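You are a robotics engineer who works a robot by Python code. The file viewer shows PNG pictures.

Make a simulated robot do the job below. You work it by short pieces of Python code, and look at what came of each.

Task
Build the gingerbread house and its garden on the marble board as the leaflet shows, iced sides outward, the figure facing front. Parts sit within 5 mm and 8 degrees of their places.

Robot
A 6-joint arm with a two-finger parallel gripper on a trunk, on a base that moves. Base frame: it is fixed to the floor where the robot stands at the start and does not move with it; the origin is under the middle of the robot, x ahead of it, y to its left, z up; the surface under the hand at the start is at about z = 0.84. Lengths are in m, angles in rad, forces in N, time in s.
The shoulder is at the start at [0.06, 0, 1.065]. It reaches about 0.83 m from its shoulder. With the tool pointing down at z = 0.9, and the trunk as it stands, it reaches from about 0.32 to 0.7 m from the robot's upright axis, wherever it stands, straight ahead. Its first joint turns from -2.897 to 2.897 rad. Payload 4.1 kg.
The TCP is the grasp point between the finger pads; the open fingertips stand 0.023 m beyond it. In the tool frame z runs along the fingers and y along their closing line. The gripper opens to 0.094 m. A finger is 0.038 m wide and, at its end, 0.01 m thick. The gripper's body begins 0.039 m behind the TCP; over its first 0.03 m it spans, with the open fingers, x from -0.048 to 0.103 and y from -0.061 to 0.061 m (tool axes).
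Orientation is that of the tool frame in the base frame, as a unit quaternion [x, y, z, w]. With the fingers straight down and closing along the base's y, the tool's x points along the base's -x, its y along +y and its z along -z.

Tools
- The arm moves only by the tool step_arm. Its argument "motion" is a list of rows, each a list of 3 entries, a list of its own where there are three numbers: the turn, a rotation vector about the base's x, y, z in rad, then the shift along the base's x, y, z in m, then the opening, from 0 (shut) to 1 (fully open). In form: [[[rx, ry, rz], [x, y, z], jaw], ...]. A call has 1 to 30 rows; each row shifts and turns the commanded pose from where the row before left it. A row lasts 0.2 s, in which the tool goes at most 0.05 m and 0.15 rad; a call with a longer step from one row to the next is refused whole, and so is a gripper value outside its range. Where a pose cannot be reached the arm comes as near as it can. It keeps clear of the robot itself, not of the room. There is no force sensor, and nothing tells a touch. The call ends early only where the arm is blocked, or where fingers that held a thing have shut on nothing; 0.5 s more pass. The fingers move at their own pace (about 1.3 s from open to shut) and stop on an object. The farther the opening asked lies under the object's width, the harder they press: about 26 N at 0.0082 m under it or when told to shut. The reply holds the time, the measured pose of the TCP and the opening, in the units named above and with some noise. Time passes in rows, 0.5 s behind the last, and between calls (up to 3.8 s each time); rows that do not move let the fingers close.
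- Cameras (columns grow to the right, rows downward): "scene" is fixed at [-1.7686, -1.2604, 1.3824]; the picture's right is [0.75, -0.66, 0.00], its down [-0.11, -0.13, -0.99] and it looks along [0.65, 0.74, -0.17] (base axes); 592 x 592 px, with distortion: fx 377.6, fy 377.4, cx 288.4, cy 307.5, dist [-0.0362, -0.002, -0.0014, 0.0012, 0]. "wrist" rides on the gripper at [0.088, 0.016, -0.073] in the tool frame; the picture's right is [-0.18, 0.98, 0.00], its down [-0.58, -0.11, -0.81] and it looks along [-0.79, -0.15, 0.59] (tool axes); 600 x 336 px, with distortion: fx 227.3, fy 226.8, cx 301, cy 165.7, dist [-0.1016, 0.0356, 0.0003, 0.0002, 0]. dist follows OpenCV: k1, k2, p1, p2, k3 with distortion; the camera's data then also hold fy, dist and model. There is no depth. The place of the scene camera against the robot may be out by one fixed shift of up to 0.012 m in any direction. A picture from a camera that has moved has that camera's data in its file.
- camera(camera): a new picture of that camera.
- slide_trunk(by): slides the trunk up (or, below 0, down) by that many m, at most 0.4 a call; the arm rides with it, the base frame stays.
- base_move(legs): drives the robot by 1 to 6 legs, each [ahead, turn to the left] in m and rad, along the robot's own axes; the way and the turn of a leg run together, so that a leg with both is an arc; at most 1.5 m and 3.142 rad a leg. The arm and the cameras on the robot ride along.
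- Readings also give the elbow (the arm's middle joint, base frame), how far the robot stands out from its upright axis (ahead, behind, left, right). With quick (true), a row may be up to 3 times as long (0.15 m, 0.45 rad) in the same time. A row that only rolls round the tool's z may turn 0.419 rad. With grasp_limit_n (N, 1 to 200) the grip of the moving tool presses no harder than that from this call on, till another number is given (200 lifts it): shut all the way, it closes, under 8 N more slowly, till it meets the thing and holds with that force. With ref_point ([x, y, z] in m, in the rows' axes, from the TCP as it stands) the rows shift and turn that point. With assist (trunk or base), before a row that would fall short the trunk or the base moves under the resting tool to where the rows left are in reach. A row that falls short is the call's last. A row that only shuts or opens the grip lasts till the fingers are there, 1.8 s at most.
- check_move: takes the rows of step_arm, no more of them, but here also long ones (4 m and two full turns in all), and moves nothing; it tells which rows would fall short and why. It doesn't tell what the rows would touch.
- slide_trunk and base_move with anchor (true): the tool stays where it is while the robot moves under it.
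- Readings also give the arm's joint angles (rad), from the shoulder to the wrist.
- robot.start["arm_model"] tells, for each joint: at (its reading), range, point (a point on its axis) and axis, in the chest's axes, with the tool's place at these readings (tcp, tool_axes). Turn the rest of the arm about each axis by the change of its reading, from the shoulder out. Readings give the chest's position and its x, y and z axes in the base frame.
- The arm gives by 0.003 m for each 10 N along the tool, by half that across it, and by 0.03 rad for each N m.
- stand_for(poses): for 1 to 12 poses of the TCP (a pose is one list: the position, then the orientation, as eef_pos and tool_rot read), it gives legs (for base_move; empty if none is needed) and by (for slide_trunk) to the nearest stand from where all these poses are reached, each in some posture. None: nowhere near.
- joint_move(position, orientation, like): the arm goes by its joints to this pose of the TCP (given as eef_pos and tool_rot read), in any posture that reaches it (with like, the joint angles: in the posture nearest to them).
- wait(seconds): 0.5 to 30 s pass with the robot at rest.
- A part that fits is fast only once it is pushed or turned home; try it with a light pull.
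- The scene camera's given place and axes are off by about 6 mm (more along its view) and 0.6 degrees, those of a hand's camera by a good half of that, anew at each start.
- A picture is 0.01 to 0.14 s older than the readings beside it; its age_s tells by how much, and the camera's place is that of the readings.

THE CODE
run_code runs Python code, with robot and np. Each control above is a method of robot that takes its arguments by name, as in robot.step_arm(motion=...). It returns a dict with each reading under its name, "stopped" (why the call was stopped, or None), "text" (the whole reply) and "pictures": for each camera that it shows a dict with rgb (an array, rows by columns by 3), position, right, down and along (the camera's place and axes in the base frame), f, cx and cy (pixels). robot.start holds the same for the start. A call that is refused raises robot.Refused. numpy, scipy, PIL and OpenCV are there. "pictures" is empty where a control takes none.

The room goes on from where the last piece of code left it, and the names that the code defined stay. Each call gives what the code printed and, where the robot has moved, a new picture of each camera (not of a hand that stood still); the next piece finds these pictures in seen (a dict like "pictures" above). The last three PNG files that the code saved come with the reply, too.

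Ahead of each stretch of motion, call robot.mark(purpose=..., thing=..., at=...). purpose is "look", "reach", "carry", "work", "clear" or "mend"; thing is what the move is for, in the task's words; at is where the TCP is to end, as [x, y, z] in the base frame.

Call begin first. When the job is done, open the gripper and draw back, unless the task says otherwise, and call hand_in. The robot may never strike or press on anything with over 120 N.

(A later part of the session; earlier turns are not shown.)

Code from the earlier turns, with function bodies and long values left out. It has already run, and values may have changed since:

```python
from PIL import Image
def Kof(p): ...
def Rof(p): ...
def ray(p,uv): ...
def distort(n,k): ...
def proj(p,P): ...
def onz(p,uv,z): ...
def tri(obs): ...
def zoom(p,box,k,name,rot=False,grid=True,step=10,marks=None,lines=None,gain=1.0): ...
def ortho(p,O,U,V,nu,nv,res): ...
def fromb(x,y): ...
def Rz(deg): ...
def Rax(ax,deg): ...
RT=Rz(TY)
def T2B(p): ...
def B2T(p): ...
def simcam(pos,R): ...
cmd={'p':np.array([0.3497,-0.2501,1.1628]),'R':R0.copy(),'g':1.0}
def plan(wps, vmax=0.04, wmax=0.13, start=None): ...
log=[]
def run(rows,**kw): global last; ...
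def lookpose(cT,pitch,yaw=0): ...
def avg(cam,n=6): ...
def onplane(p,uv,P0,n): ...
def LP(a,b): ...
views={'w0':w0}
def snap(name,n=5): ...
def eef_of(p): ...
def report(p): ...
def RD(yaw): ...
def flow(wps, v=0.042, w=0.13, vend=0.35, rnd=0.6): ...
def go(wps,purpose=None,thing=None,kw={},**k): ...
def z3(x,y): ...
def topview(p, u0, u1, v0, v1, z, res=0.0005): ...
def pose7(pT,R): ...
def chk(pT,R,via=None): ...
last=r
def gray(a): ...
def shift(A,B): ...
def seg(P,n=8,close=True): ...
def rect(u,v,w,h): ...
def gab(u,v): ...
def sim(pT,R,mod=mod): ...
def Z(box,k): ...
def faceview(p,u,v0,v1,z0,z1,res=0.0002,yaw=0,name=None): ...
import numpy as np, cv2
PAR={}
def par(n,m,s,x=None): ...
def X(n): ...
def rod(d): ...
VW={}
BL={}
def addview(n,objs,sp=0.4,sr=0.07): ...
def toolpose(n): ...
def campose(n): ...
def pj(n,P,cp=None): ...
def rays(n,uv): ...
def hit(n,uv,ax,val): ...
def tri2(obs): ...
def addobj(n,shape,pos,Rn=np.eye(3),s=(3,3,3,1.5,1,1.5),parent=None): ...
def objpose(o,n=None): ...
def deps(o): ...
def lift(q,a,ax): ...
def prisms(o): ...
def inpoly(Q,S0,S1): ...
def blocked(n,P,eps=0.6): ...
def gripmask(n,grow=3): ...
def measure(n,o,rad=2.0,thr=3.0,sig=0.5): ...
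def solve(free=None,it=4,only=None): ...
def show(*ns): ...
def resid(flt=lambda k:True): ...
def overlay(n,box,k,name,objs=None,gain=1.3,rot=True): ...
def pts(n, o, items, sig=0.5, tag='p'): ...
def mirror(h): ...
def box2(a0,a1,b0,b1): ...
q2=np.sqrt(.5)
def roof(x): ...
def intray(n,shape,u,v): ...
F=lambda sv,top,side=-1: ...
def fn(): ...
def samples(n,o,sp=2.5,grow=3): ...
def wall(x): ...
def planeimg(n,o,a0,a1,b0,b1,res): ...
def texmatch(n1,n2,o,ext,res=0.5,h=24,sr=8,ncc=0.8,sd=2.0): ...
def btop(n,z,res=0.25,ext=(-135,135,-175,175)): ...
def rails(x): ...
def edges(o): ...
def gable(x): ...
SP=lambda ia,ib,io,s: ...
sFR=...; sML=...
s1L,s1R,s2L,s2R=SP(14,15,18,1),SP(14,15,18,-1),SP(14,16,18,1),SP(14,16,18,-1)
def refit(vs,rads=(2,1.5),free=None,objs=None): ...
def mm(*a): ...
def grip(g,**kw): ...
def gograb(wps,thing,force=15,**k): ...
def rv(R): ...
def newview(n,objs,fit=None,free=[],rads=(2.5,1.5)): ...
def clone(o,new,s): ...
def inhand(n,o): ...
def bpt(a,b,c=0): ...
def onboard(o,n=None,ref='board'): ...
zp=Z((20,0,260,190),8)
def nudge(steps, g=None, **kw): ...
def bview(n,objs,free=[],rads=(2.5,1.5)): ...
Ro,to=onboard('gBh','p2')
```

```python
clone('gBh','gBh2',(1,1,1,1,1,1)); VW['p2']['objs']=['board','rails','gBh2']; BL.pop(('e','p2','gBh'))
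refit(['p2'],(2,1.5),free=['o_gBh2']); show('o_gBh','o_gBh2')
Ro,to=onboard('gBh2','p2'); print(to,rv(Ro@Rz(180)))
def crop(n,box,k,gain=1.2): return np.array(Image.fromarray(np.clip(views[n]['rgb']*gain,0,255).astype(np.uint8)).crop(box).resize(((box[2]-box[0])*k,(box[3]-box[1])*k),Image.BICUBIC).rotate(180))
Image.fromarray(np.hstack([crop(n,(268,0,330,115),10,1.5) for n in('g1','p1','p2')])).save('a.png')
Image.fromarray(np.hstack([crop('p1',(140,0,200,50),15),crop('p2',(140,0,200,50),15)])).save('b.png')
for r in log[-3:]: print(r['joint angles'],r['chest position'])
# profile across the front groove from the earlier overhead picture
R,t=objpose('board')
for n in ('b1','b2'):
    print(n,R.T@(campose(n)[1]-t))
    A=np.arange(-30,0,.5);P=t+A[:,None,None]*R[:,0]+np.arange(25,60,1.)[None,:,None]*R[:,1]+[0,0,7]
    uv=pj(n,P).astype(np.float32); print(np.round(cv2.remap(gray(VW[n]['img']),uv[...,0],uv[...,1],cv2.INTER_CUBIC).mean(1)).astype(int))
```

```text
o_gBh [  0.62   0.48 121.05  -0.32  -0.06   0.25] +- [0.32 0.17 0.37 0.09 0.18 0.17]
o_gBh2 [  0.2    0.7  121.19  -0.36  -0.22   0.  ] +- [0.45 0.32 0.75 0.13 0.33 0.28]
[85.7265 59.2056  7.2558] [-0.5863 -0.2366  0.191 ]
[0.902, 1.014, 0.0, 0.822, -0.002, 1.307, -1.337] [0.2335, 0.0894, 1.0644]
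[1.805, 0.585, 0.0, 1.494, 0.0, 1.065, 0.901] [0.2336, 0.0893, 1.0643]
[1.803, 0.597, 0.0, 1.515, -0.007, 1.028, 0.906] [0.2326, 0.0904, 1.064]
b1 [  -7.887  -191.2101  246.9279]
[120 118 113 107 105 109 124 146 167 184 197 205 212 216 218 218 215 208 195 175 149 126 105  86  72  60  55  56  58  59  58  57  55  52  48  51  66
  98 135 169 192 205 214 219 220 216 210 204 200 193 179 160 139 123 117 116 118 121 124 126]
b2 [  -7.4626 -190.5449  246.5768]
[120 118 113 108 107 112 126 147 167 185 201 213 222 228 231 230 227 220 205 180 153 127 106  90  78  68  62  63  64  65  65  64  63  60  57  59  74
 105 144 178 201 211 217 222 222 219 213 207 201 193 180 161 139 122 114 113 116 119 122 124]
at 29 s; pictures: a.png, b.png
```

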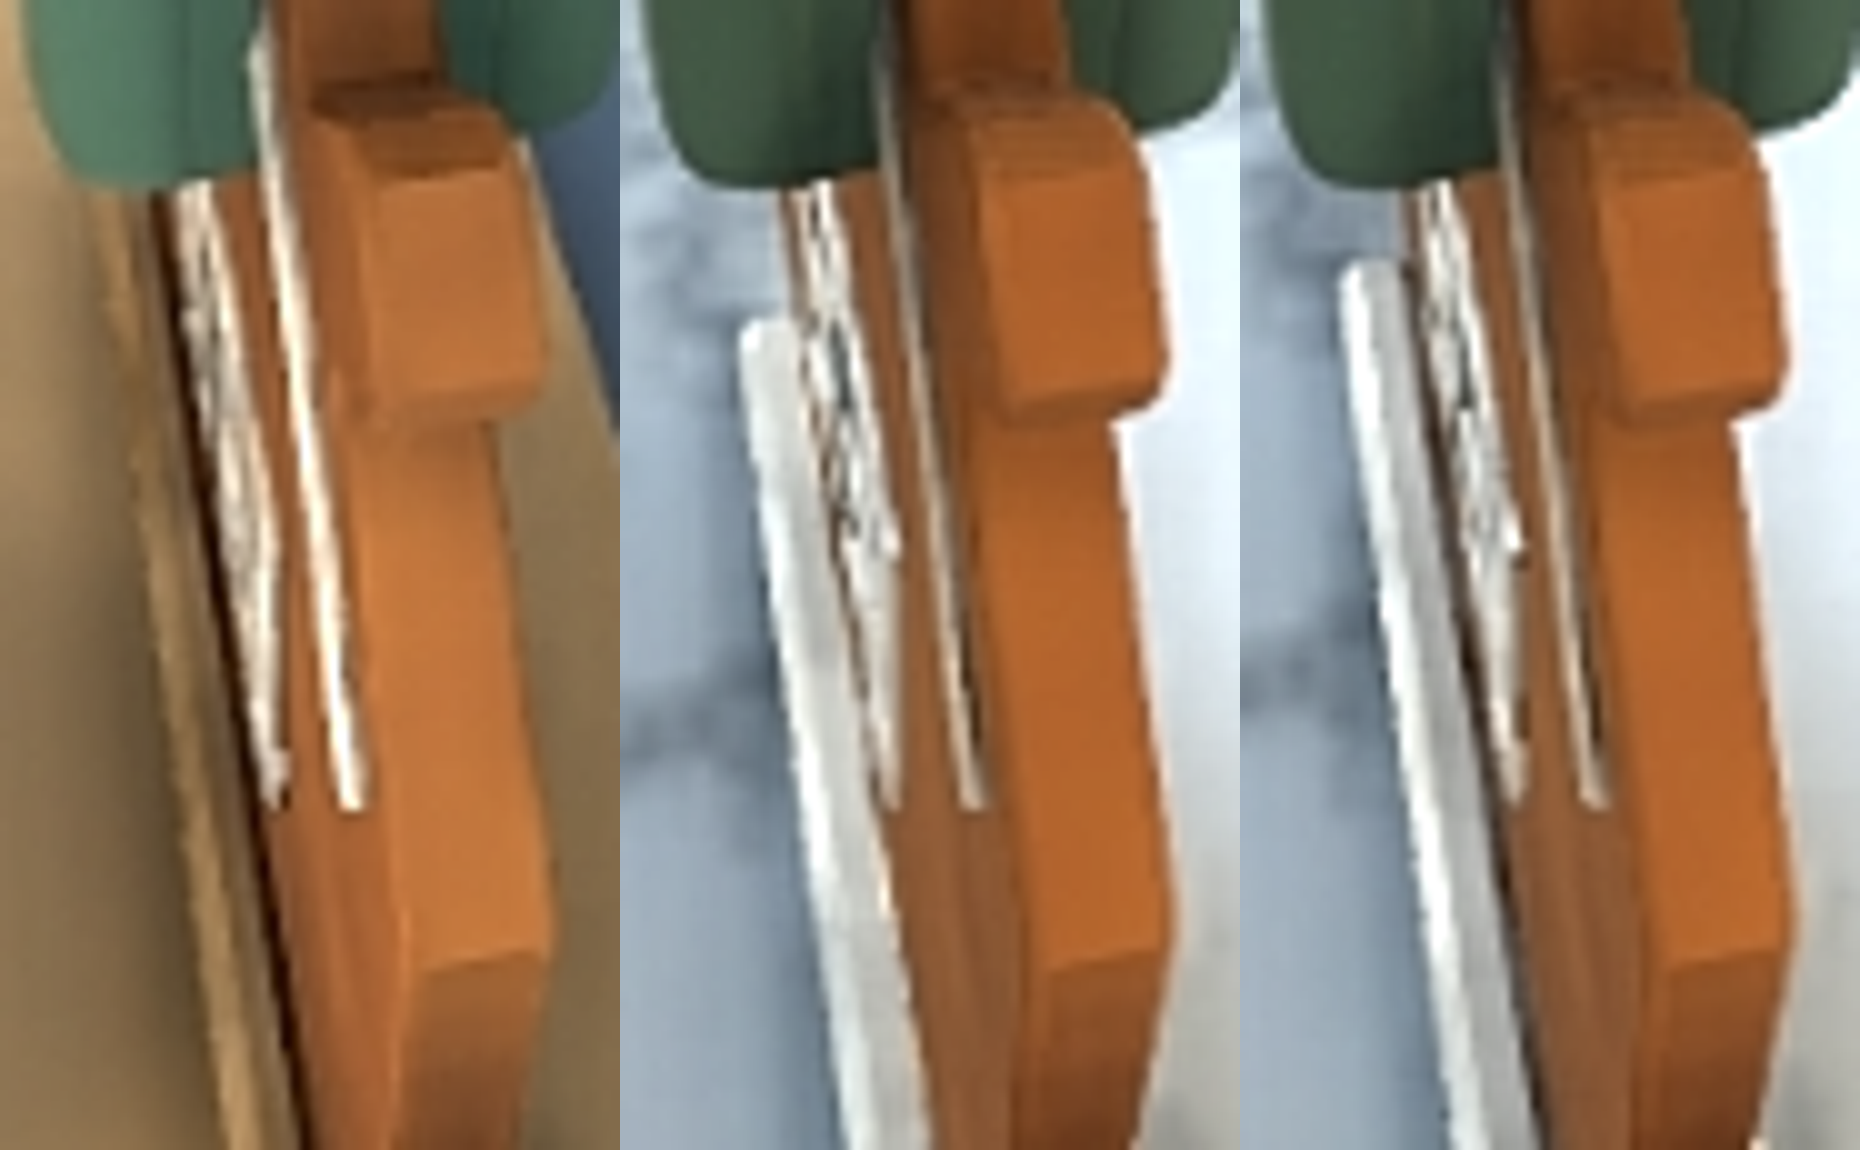

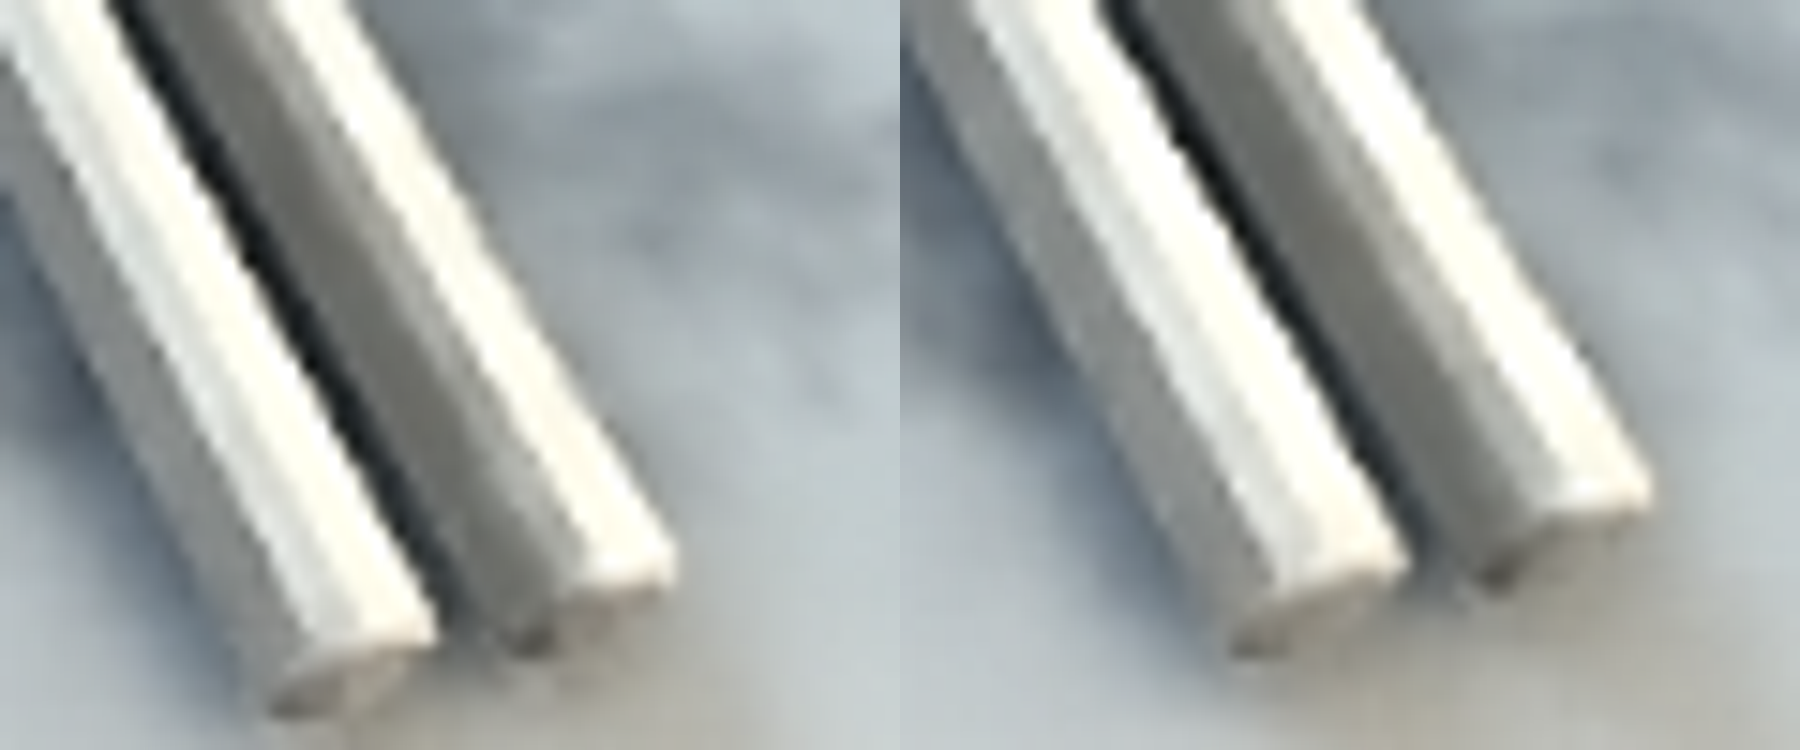

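```python
robot.mark(purpose='mend',thing='back gable wall',at=T2B(mm(bpt(84.5,60,121))).round(4).tolist())
r=nudge([((-.4,0,5),),((-.7,.2,2.5),)])
```

```text
t 30.0 T pos [ 0.607  -0.0909  0.9872] err mm [ 1.9 -1.6  0.7] rot err deg [ 0.1  -0.06  0.01] grip 0.0067 stopped None
at 30 s; pictures: scene, wrist
```

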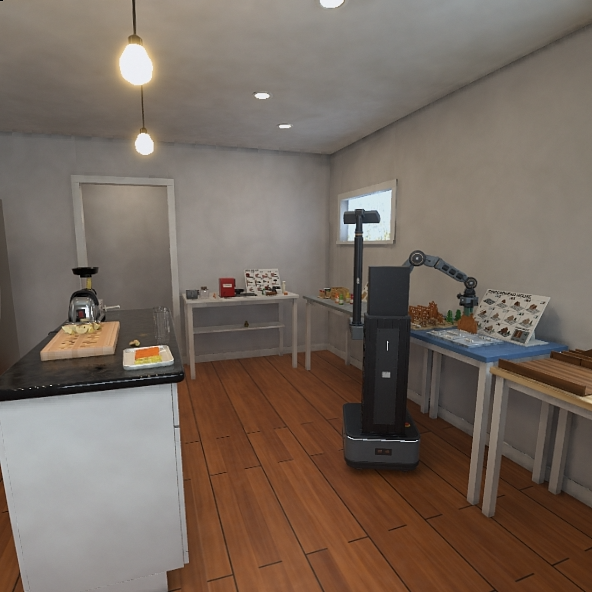

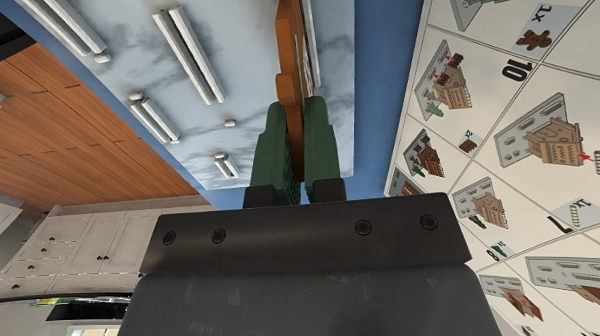

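```python
bview('p3',['board','rails','gBh'])
Ro,to=onboard('gBh','p3'); print(to,rv(Ro@Rz(180)))
print(last['joint angles'],last['chest position'])
Image.fromarray(np.hstack([crop(n,(268,0,330,115),10,1.3) for n in('p1','p2','p3')])).save('a.png')
```

```text
p3 tool [607.14 -89.4  986.62] vs cmd [ 2.01 -0.11  0.12] [ 0.07 -0.11  0.13]
v_p3 [ 0.28  0.25 -0.5  -0.03 -0.06  0.08] +- [0.12 0.11 0.1  0.03 0.03 0.03]
l1/p3/leaf 236 0.03; l2/p3/leaf 114 0.04; p3/board 144 0.14; p3/gBh 141 0.32
[84.4418 59.6056 10.247 ] [ 0.0039 -0.4243 -0.1829]
[1.808, 0.588, 0.0, 1.518, 0.002, 1.033, 0.895] [0.2328, 0.0902, 1.0647]
at 30 s; pictures: a.png
```

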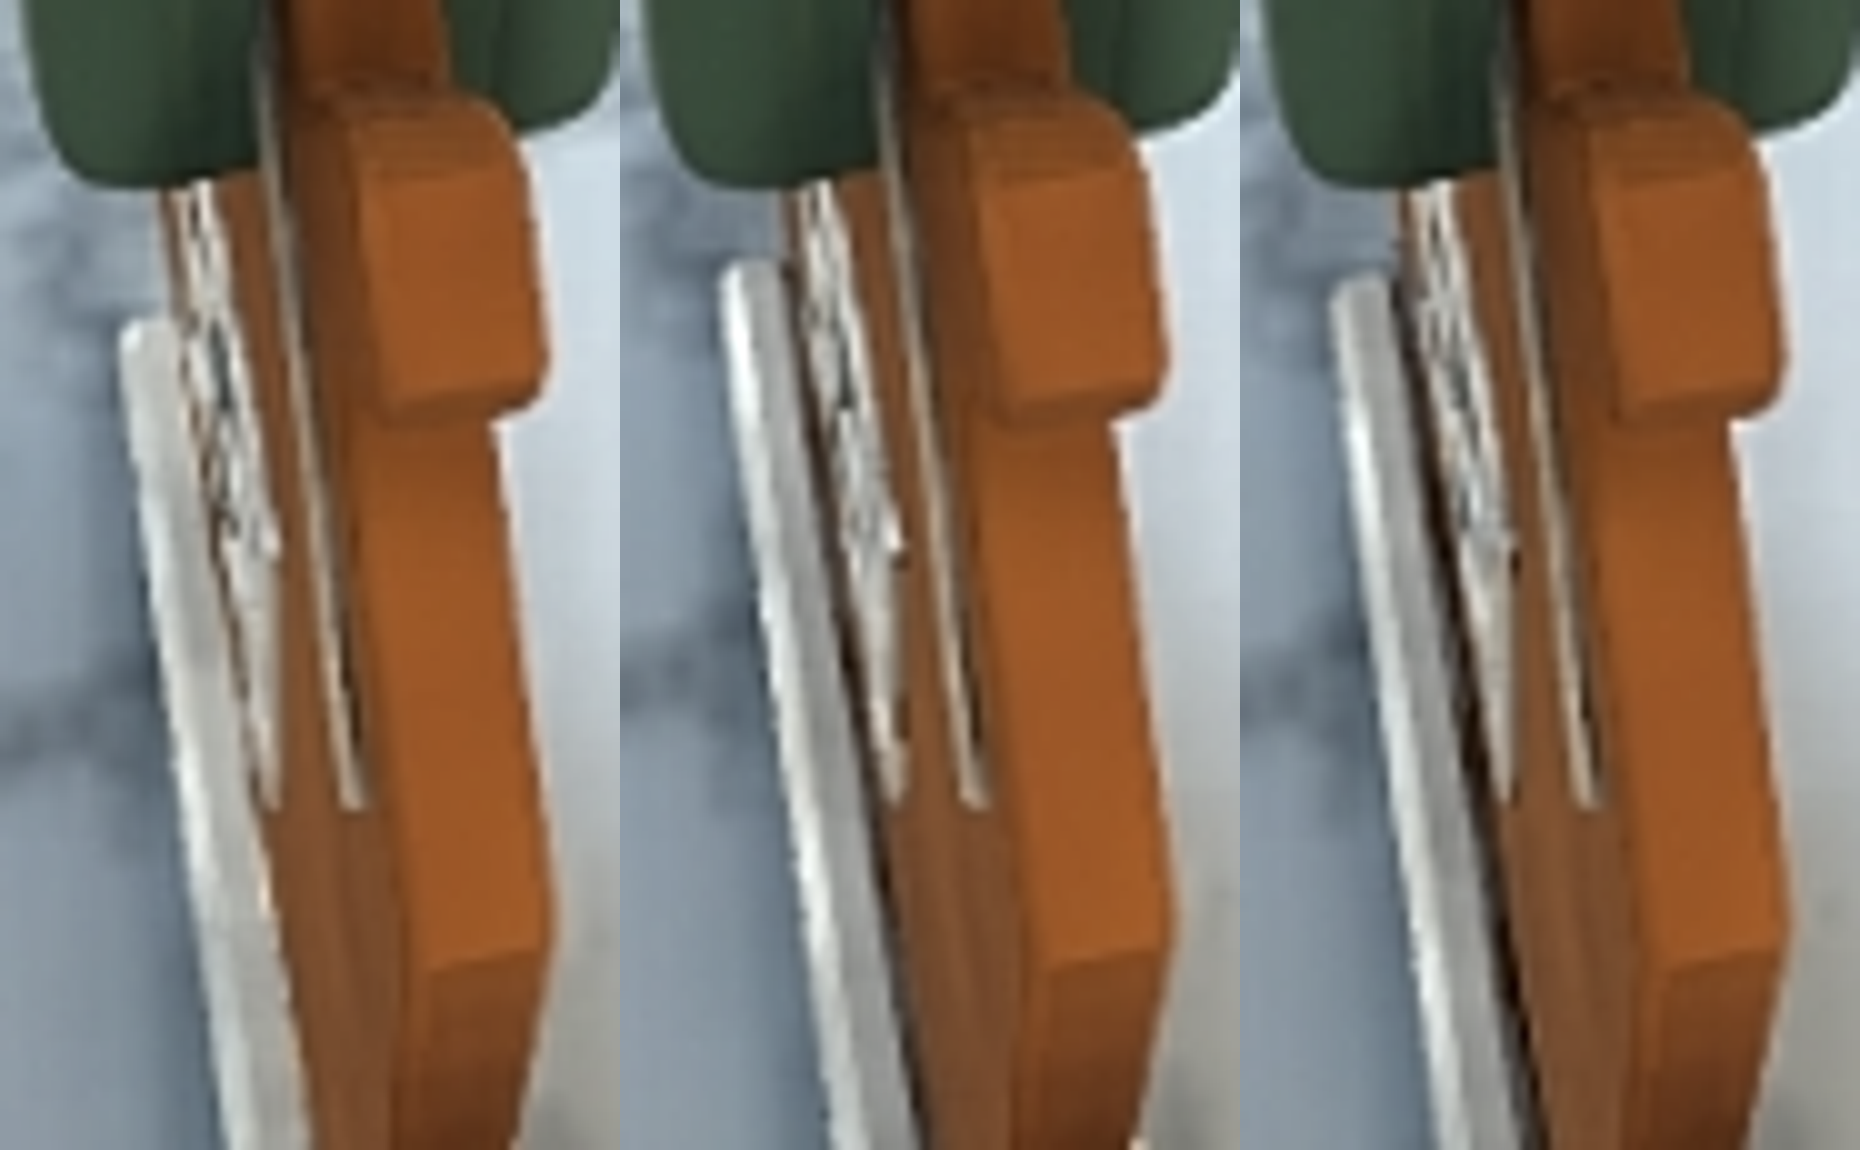

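```python
robot.mark(purpose='carry',thing='back gable wall',at=T2B(mm(bpt(84.5,60,121))).round(4).tolist())
r=nudge([((0,.5,-2),),((0,0,-3),),((0,0,-3),)])
```

```text
t 31.1 T pos [ 0.6074 -0.0892  0.9812] err mm [ 2.3 -0.4  2.7] rot err deg [-0.48 -0.1   0.27] grip 0.0072 stopped None
at 31 s; pictures: scene, wrist
```

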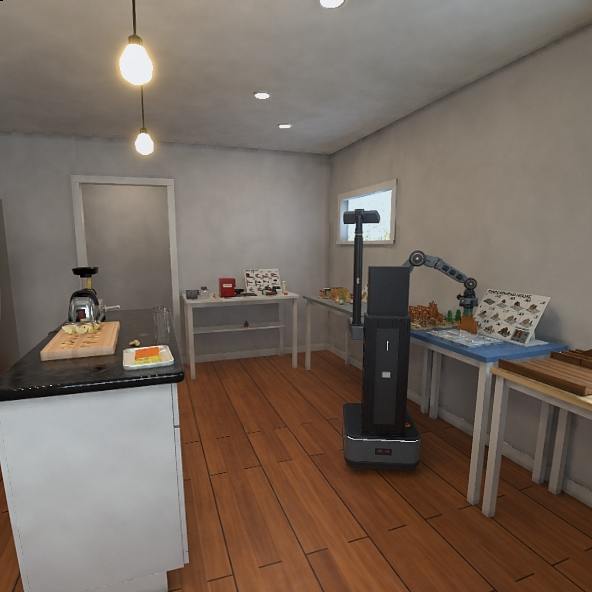

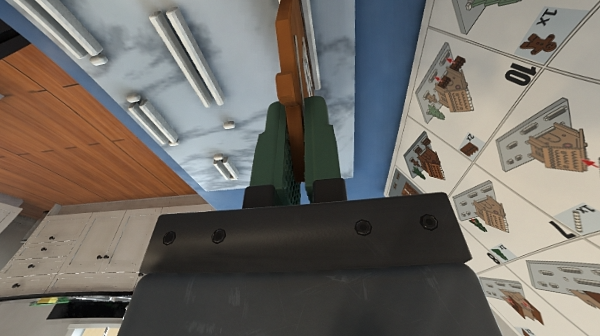

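```python
bview('p4',['board','rails','gBh'])
Ro,to=onboard('gBh','p4'); print(to,rv(Ro@Rz(180)))
print(last['joint angles'],last['chest position'])
Image.fromarray(np.hstack([crop(n,(268,0,330,115),10,1.3) for n in('p2','p3','p4')])).save('a.png')
```

```text
p4 tool [607.4  -88.72 981.84] vs cmd [2.27 0.06 3.34] [-0.38 -0.12  0.16]
v_p4 [ 0.06 -0.48  0.7   0.05 -0.04 -0.08] +- [0.12 0.11 0.1  0.03 0.03 0.03]
l1/p4/leaf 228 0.03; l2/p4/leaf 110 0.03; p4/board 144 0.09; p4/gBh 138 0.55
[84.7288 59.3299  5.4606] [-0.4444 -0.4365 -0.151 ]
[1.806, 0.593, 0.0, 1.525, -0.005, 1.018, 0.902] [0.2327, 0.0907, 1.0649]
at 31 s; pictures: a.png
```

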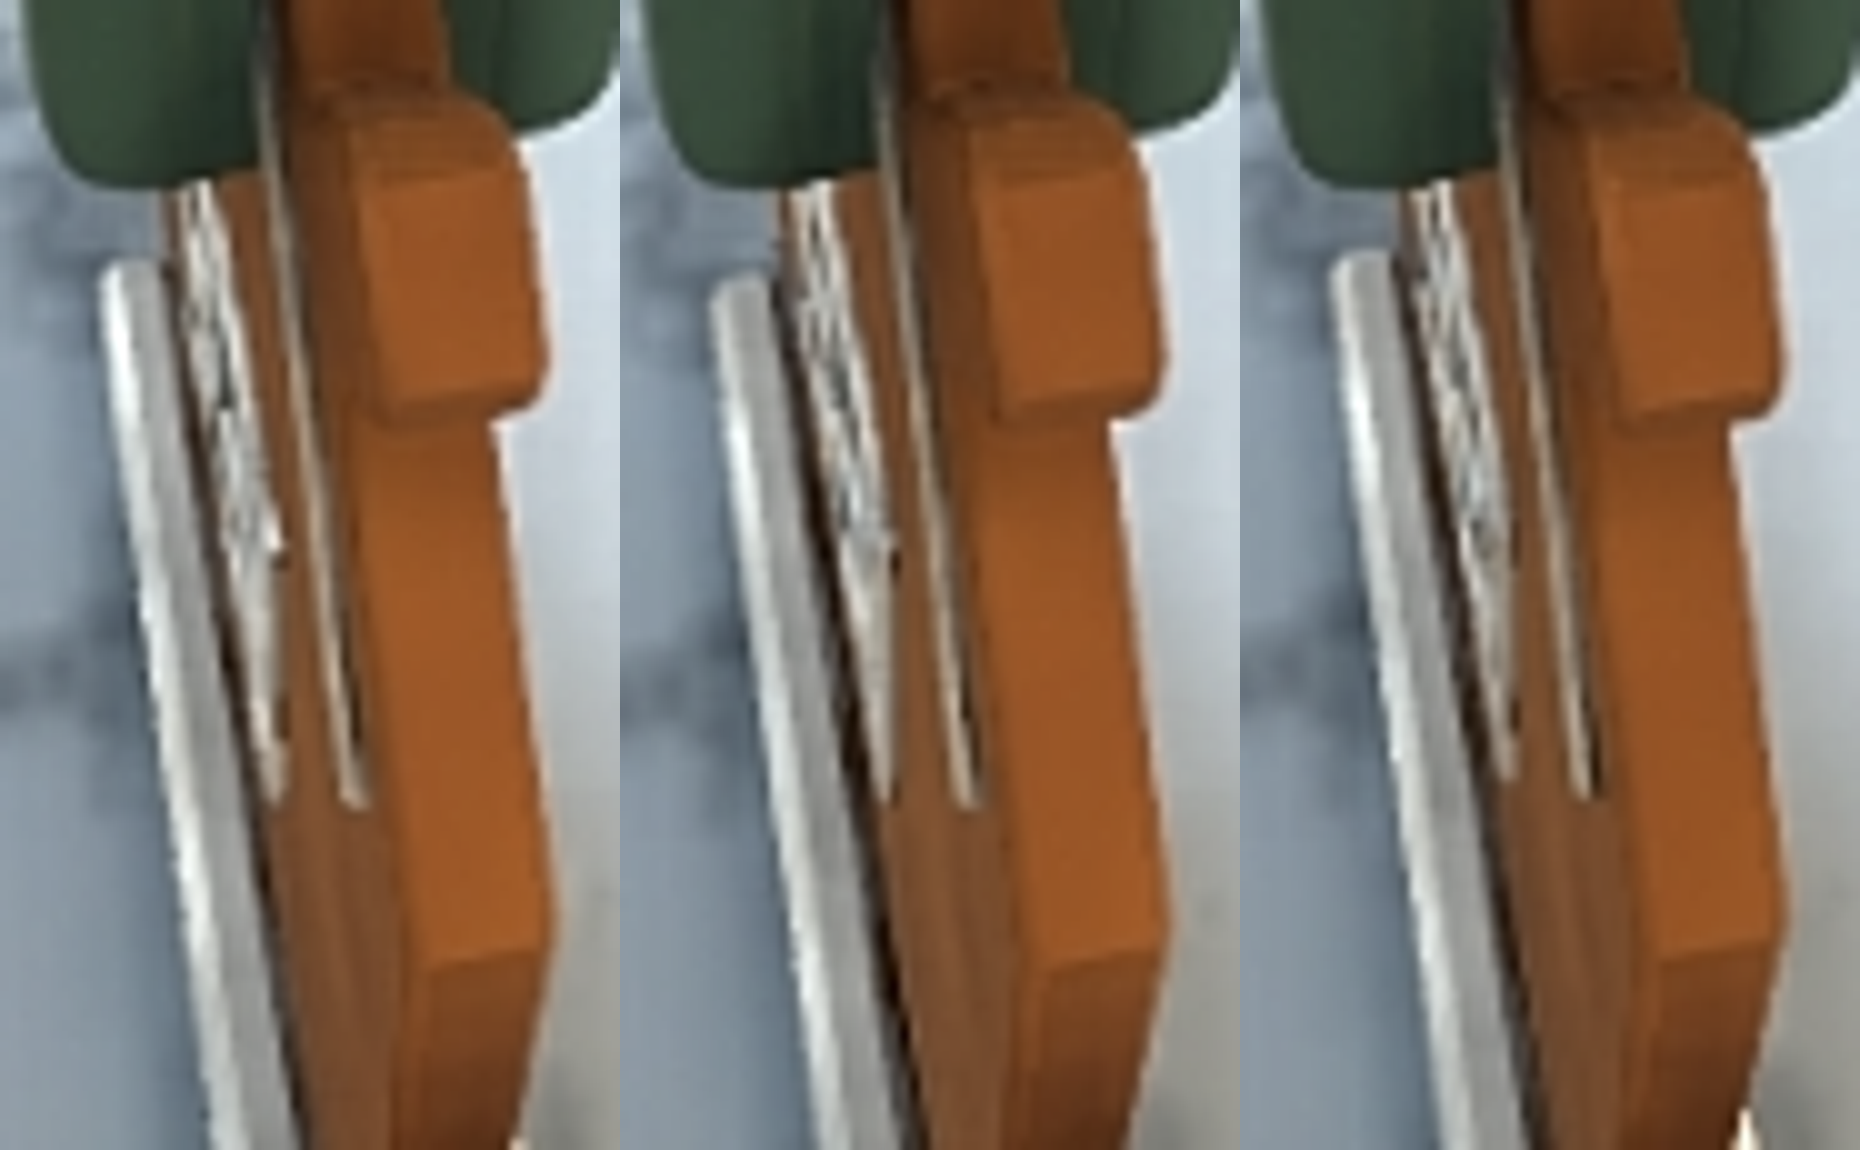

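```python
robot.mark(purpose='clear',thing='back gable wall',at=cmd['p'].round(4).tolist())
r=grip(0.34)
```

```text
t 31.9 T pos [ 0.6059 -0.0899  0.9785] err mm [ 0.7 -1.1  0. ] rot err deg [-0.03  0.16  0.33] grip 0.0319 stopped None
at 32 s; pictures: scene, wrist
```

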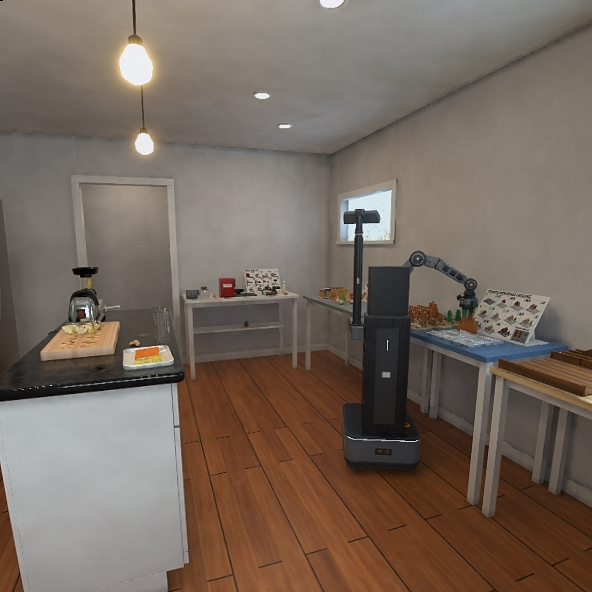

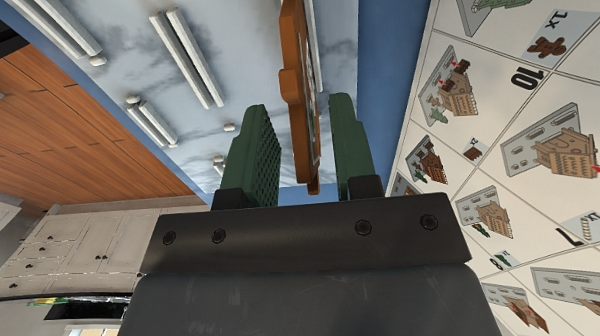

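```python
addobj('GB','gable',[84.7,59.5,0],Rn=Rz(180),s=(1,3,4,2,2,1),parent='board')
bview('p5',['board','rails'])
VW['p5']['objs'].append('GB')
print(last['joint angles'],last['chest position'])
Image.fromarray(np.hstack([crop(n,(262,0,336,200),8,1.4) for n in('p4','p5')])).save('a.png')
overlay('p5',(262,0,336,200),8,'b.png')
```

```text
p5 tool [606.28 -89.74 977.81] vs cmd [ 1.16 -0.95 -0.69] [0.03 0.19 0.42]
v_p5 [ 0.73  0.26 -0.16  0.08  0.04  0.12] +- [0.11 0.11 0.1  0.03 0.03 0.03]
l1/p5/leaf 216 0.03; l2/p5/leaf 100 0.04; p5/board 112 0.09
[1.808, 0.6, 0.0, 1.525, -0.002, 1.018, 0.892] [0.2328, 0.0901, 1.0648]
at 32 s; pictures: a.png, b.png
```

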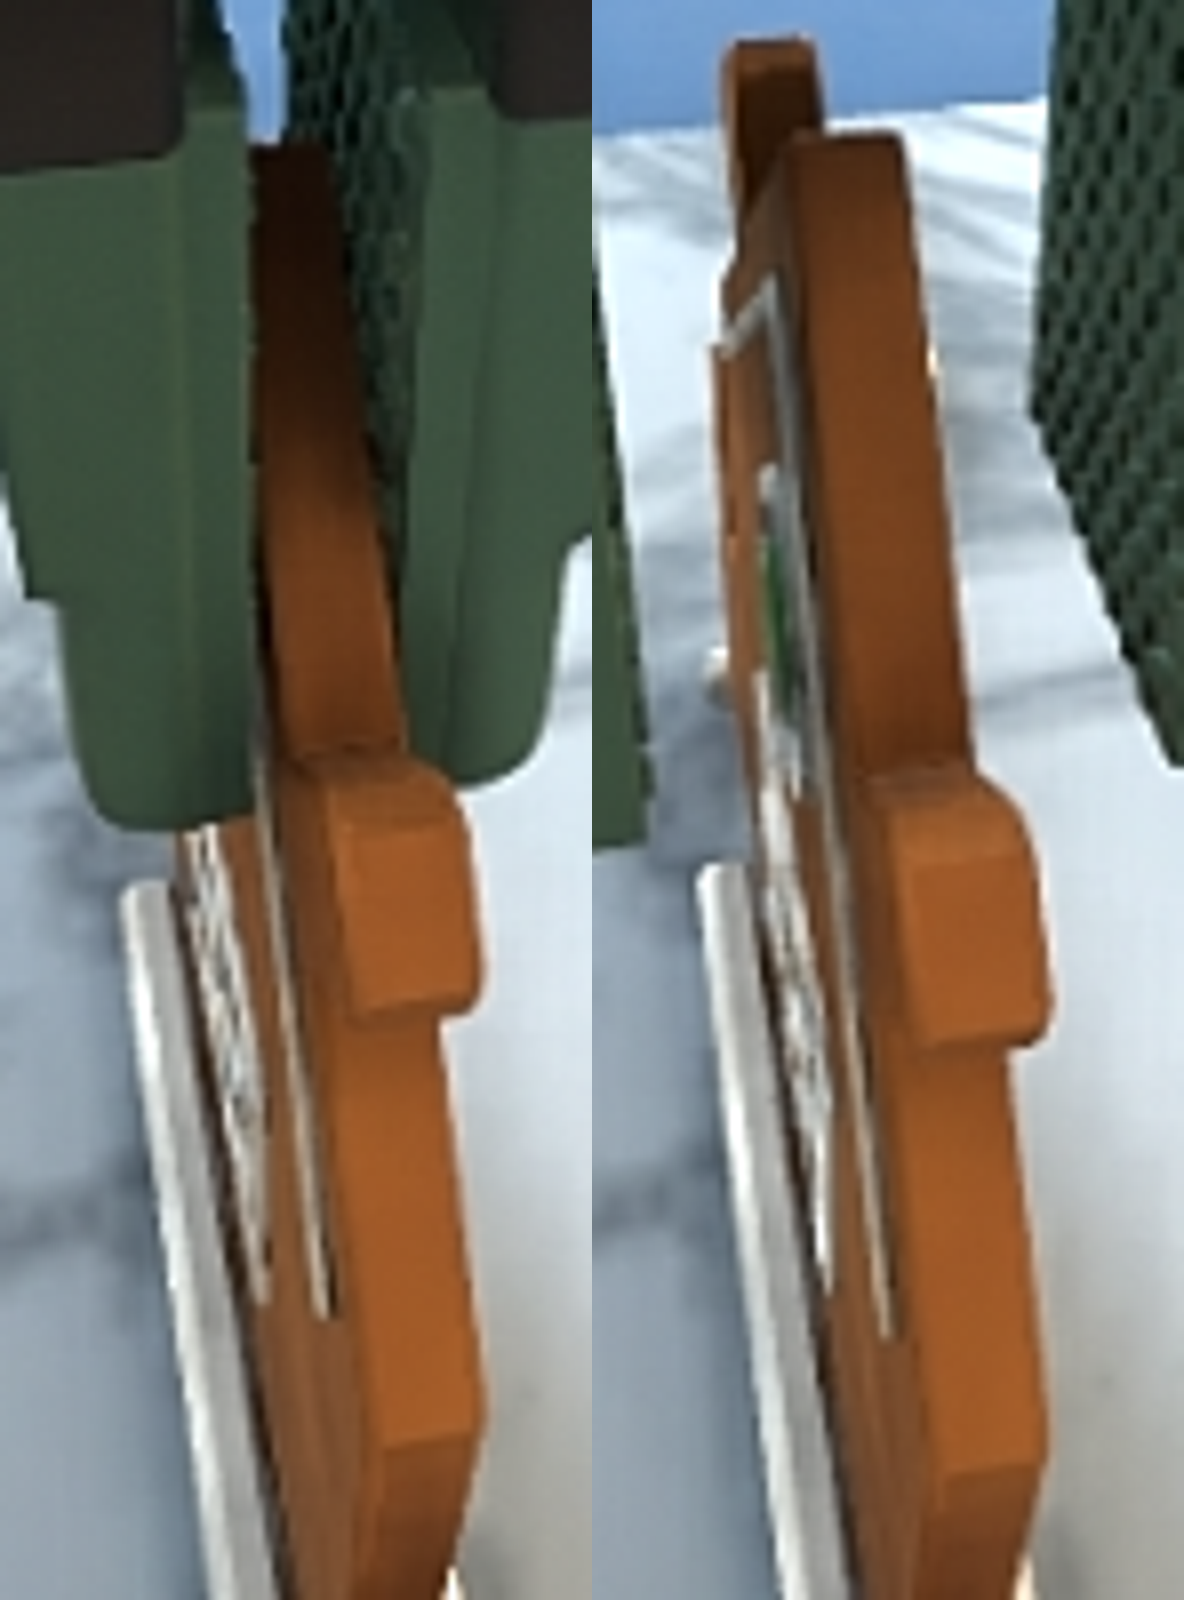

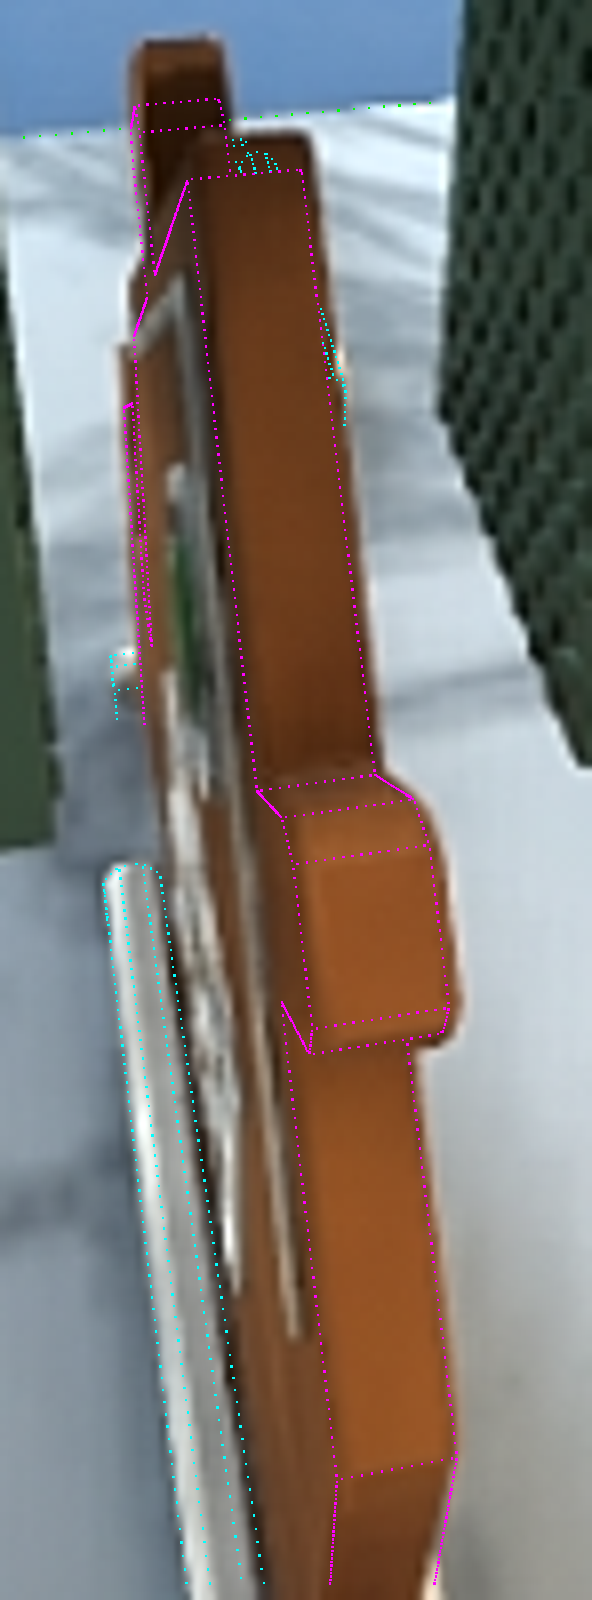

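```python
zz=Z((262,0,336,200),8)
def pgp(sv,i,top):
    def f(x):
        a=x[6+i]; h=x[8]-x[9] if top==1 else x[8]; a=a+(0 if top==1 else (1-2*i)*x[12])
        return [0,sv*(a+h)*q2,x[2]-(a-h)*q2]
    return f
pts('p5','GB',[(lambda x:[0,0,x[2]],zz(255,135)),(pgp(1,0,2),zz(180,38)),(lambda x:[0,-(x[3]-x[4]),x[2]-(x[3]-x[4])],zz(398,1464)),(pgp(-1,1,2),zz(385,1032))],1)
solve(free=['o_GB']); refit(['p5'],(2,1.5),free=['o_GB']); show('o_GB')
Ro,to=onboard('GB'); print(to+Ro@[0,74.5,0],to+Ro@[0,-74.5,0])
overlay('p5',(262,0,336,200),8,'b.png')
clone('gBh','gBh4',(1,1,1,1,2,1)); VW['p4']['objs']=['board','rails','gBh4']; BL.pop(('e','p4','gBh'))
refit(['p4'],(2,1.5),free=['o_gBh4']); show('o_gBh4')
Ro,to=onboard('gBh4','p4'); print(to+Ro@[0,74.5,0],to+Ro@[0,-74.5,0])
Image.fromarray(np.hstack([crop('p5',(305,100,335,135),20,1.3),crop('b2',(315,70,345,105),20,1),crop('w0',(230,20,260,55),20,1)])).save('a.png')
```

```text
o_GB [85.11 55.49  5.22 -3.22 -0.21 -0.17] +- [0.16 0.29 0.14 0.13 0.08 0.07]
[ 84.8852 -18.8907   9.4105] [ 85.3314 129.8732   1.0386]
o_gBh4 [ -1.94   0.09 121.65  -0.38  -1.14   0.94] +- [0.46 0.16 0.77 0.1  0.33 0.22]
[ 83.2523 -17.7036   6.8489] [ 85.4378 131.2282   2.9063]
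at 32 s; pictures: b.png, a.png
```

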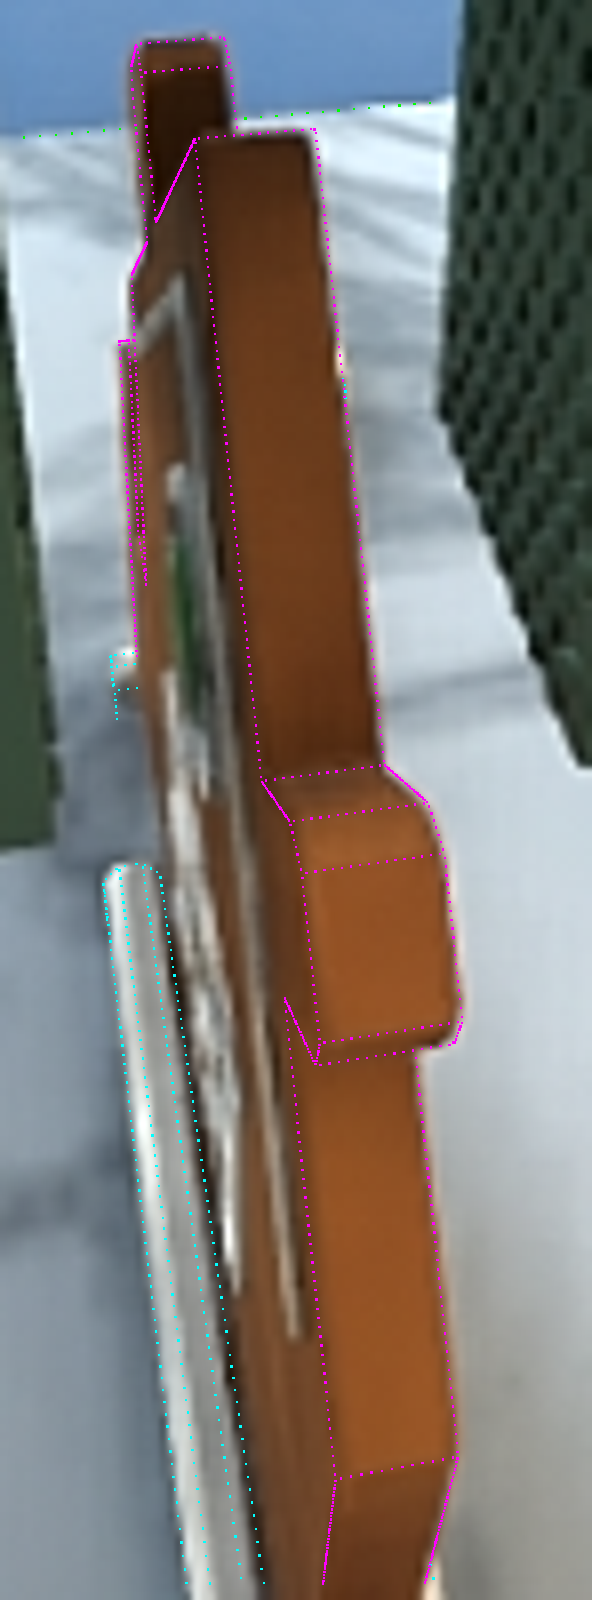

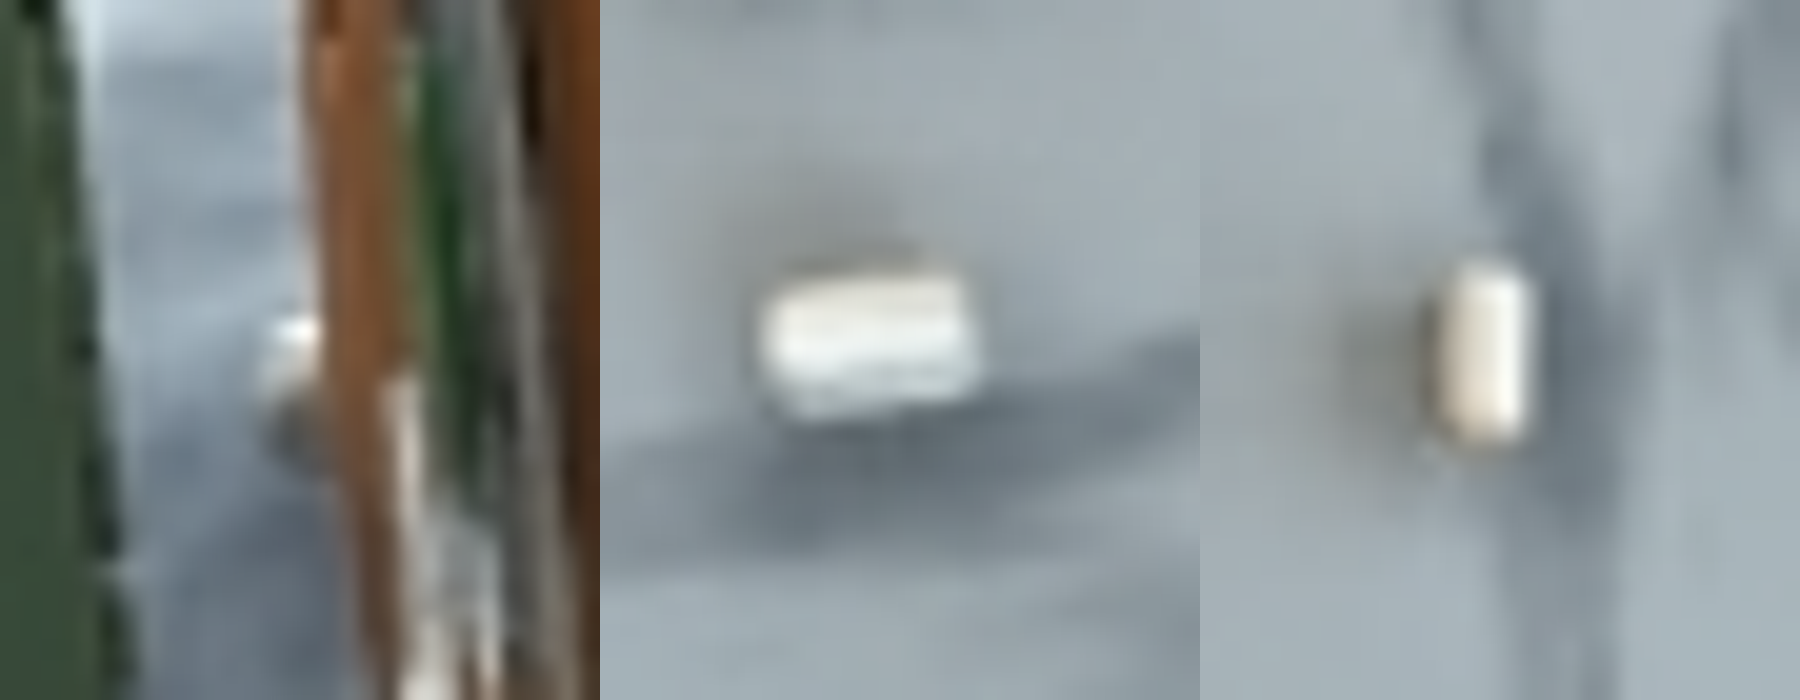

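```python
robot.mark(purpose='mend',thing='back gable wall',at=T2B(mm(bpt(84.5,58,118))).round(4).tolist())
r=nudge([((1.3,0,0),(0,0,-.3))],g=0.25)
r=grip(0,grasp_limit_n=15)
r=nudge([((0,3,.6),),((0,2.9,0),),((0,0,0),),((0,-2.2,-1.5),(1.07,0,0)),((0,-2.2,-1.6),(1.07,0,0)),((0,-2.6,-1.6),(1.07,0,0))],g=0)
```

```text
t 32.9 T pos [ 0.6077 -0.0894  0.9782] err mm [ 1.3 -0.6 -0.3] rot err deg [-0.06  0.32  0.31] grip 0.0238 stopped None
t 34.6 T pos [ 0.608  -0.0892  0.978 ] err mm [ 1.5 -0.4 -0.5] rot err deg [-0.06  0.32  0.31] grip 0.007 stopped None
t 36.2 T pos [ 0.6083 -0.0903  0.974 ] err mm [ 1.9 -0.4 -0.4] rot err deg [0.03 0.3  0.38] grip 0.0071 stopped None
at 36 s; pictures: scene, wrist
```

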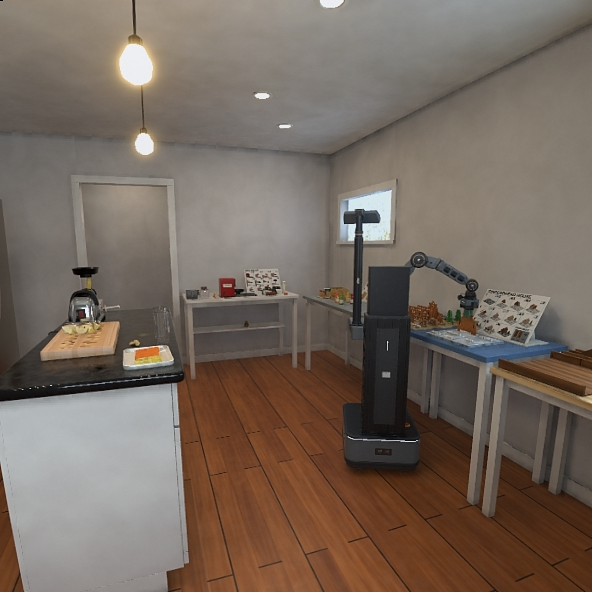

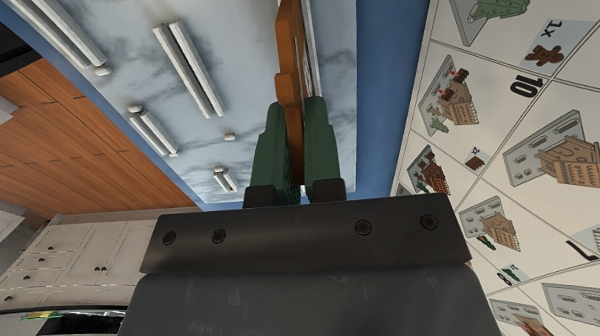

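```python
addobj('GB6','gable',[85,60.5,0],Rn=Rz(180),s=(1,2,2,1,1,1),parent='board')
bview('p6',['board','rails'])
VW['p6']['objs'].append('GB6')
overlay('p6',(262,0,336,200),8,'a.png')
refit(['p6'],(3,2,1.5),free=['o_GB6']); show('o_GB6')
print(pj('p6',bpt(85,60.5,136)))
Image.fromarray(np.hstack([crop(n,(262,0,336,200),8,1.4) for n in('p5','p6')])).save('b.png')
```

```text
p6 tool [608.26 -89.32 973.99] vs cmd [ 1.84  0.56 -0.41] [0.03 0.29 0.33]
v_p6 [ 0.37  0.02  0.13  0.03 -0.02  0.01] +- [0.11 0.11 0.1  0.03 0.03 0.03]
l1/p6/leaf 194 0.03; l2/p6/leaf 74 0.04; p6/board 147 0.10
o_GB6 [84.94 61.   -0.3   0.28 -0.18 -0.2 ] +- [0.61 0.51 1.   0.39 0.19 0.53]
[300.7066 182.2674]
at 36 s; pictures: a.png, b.png
```

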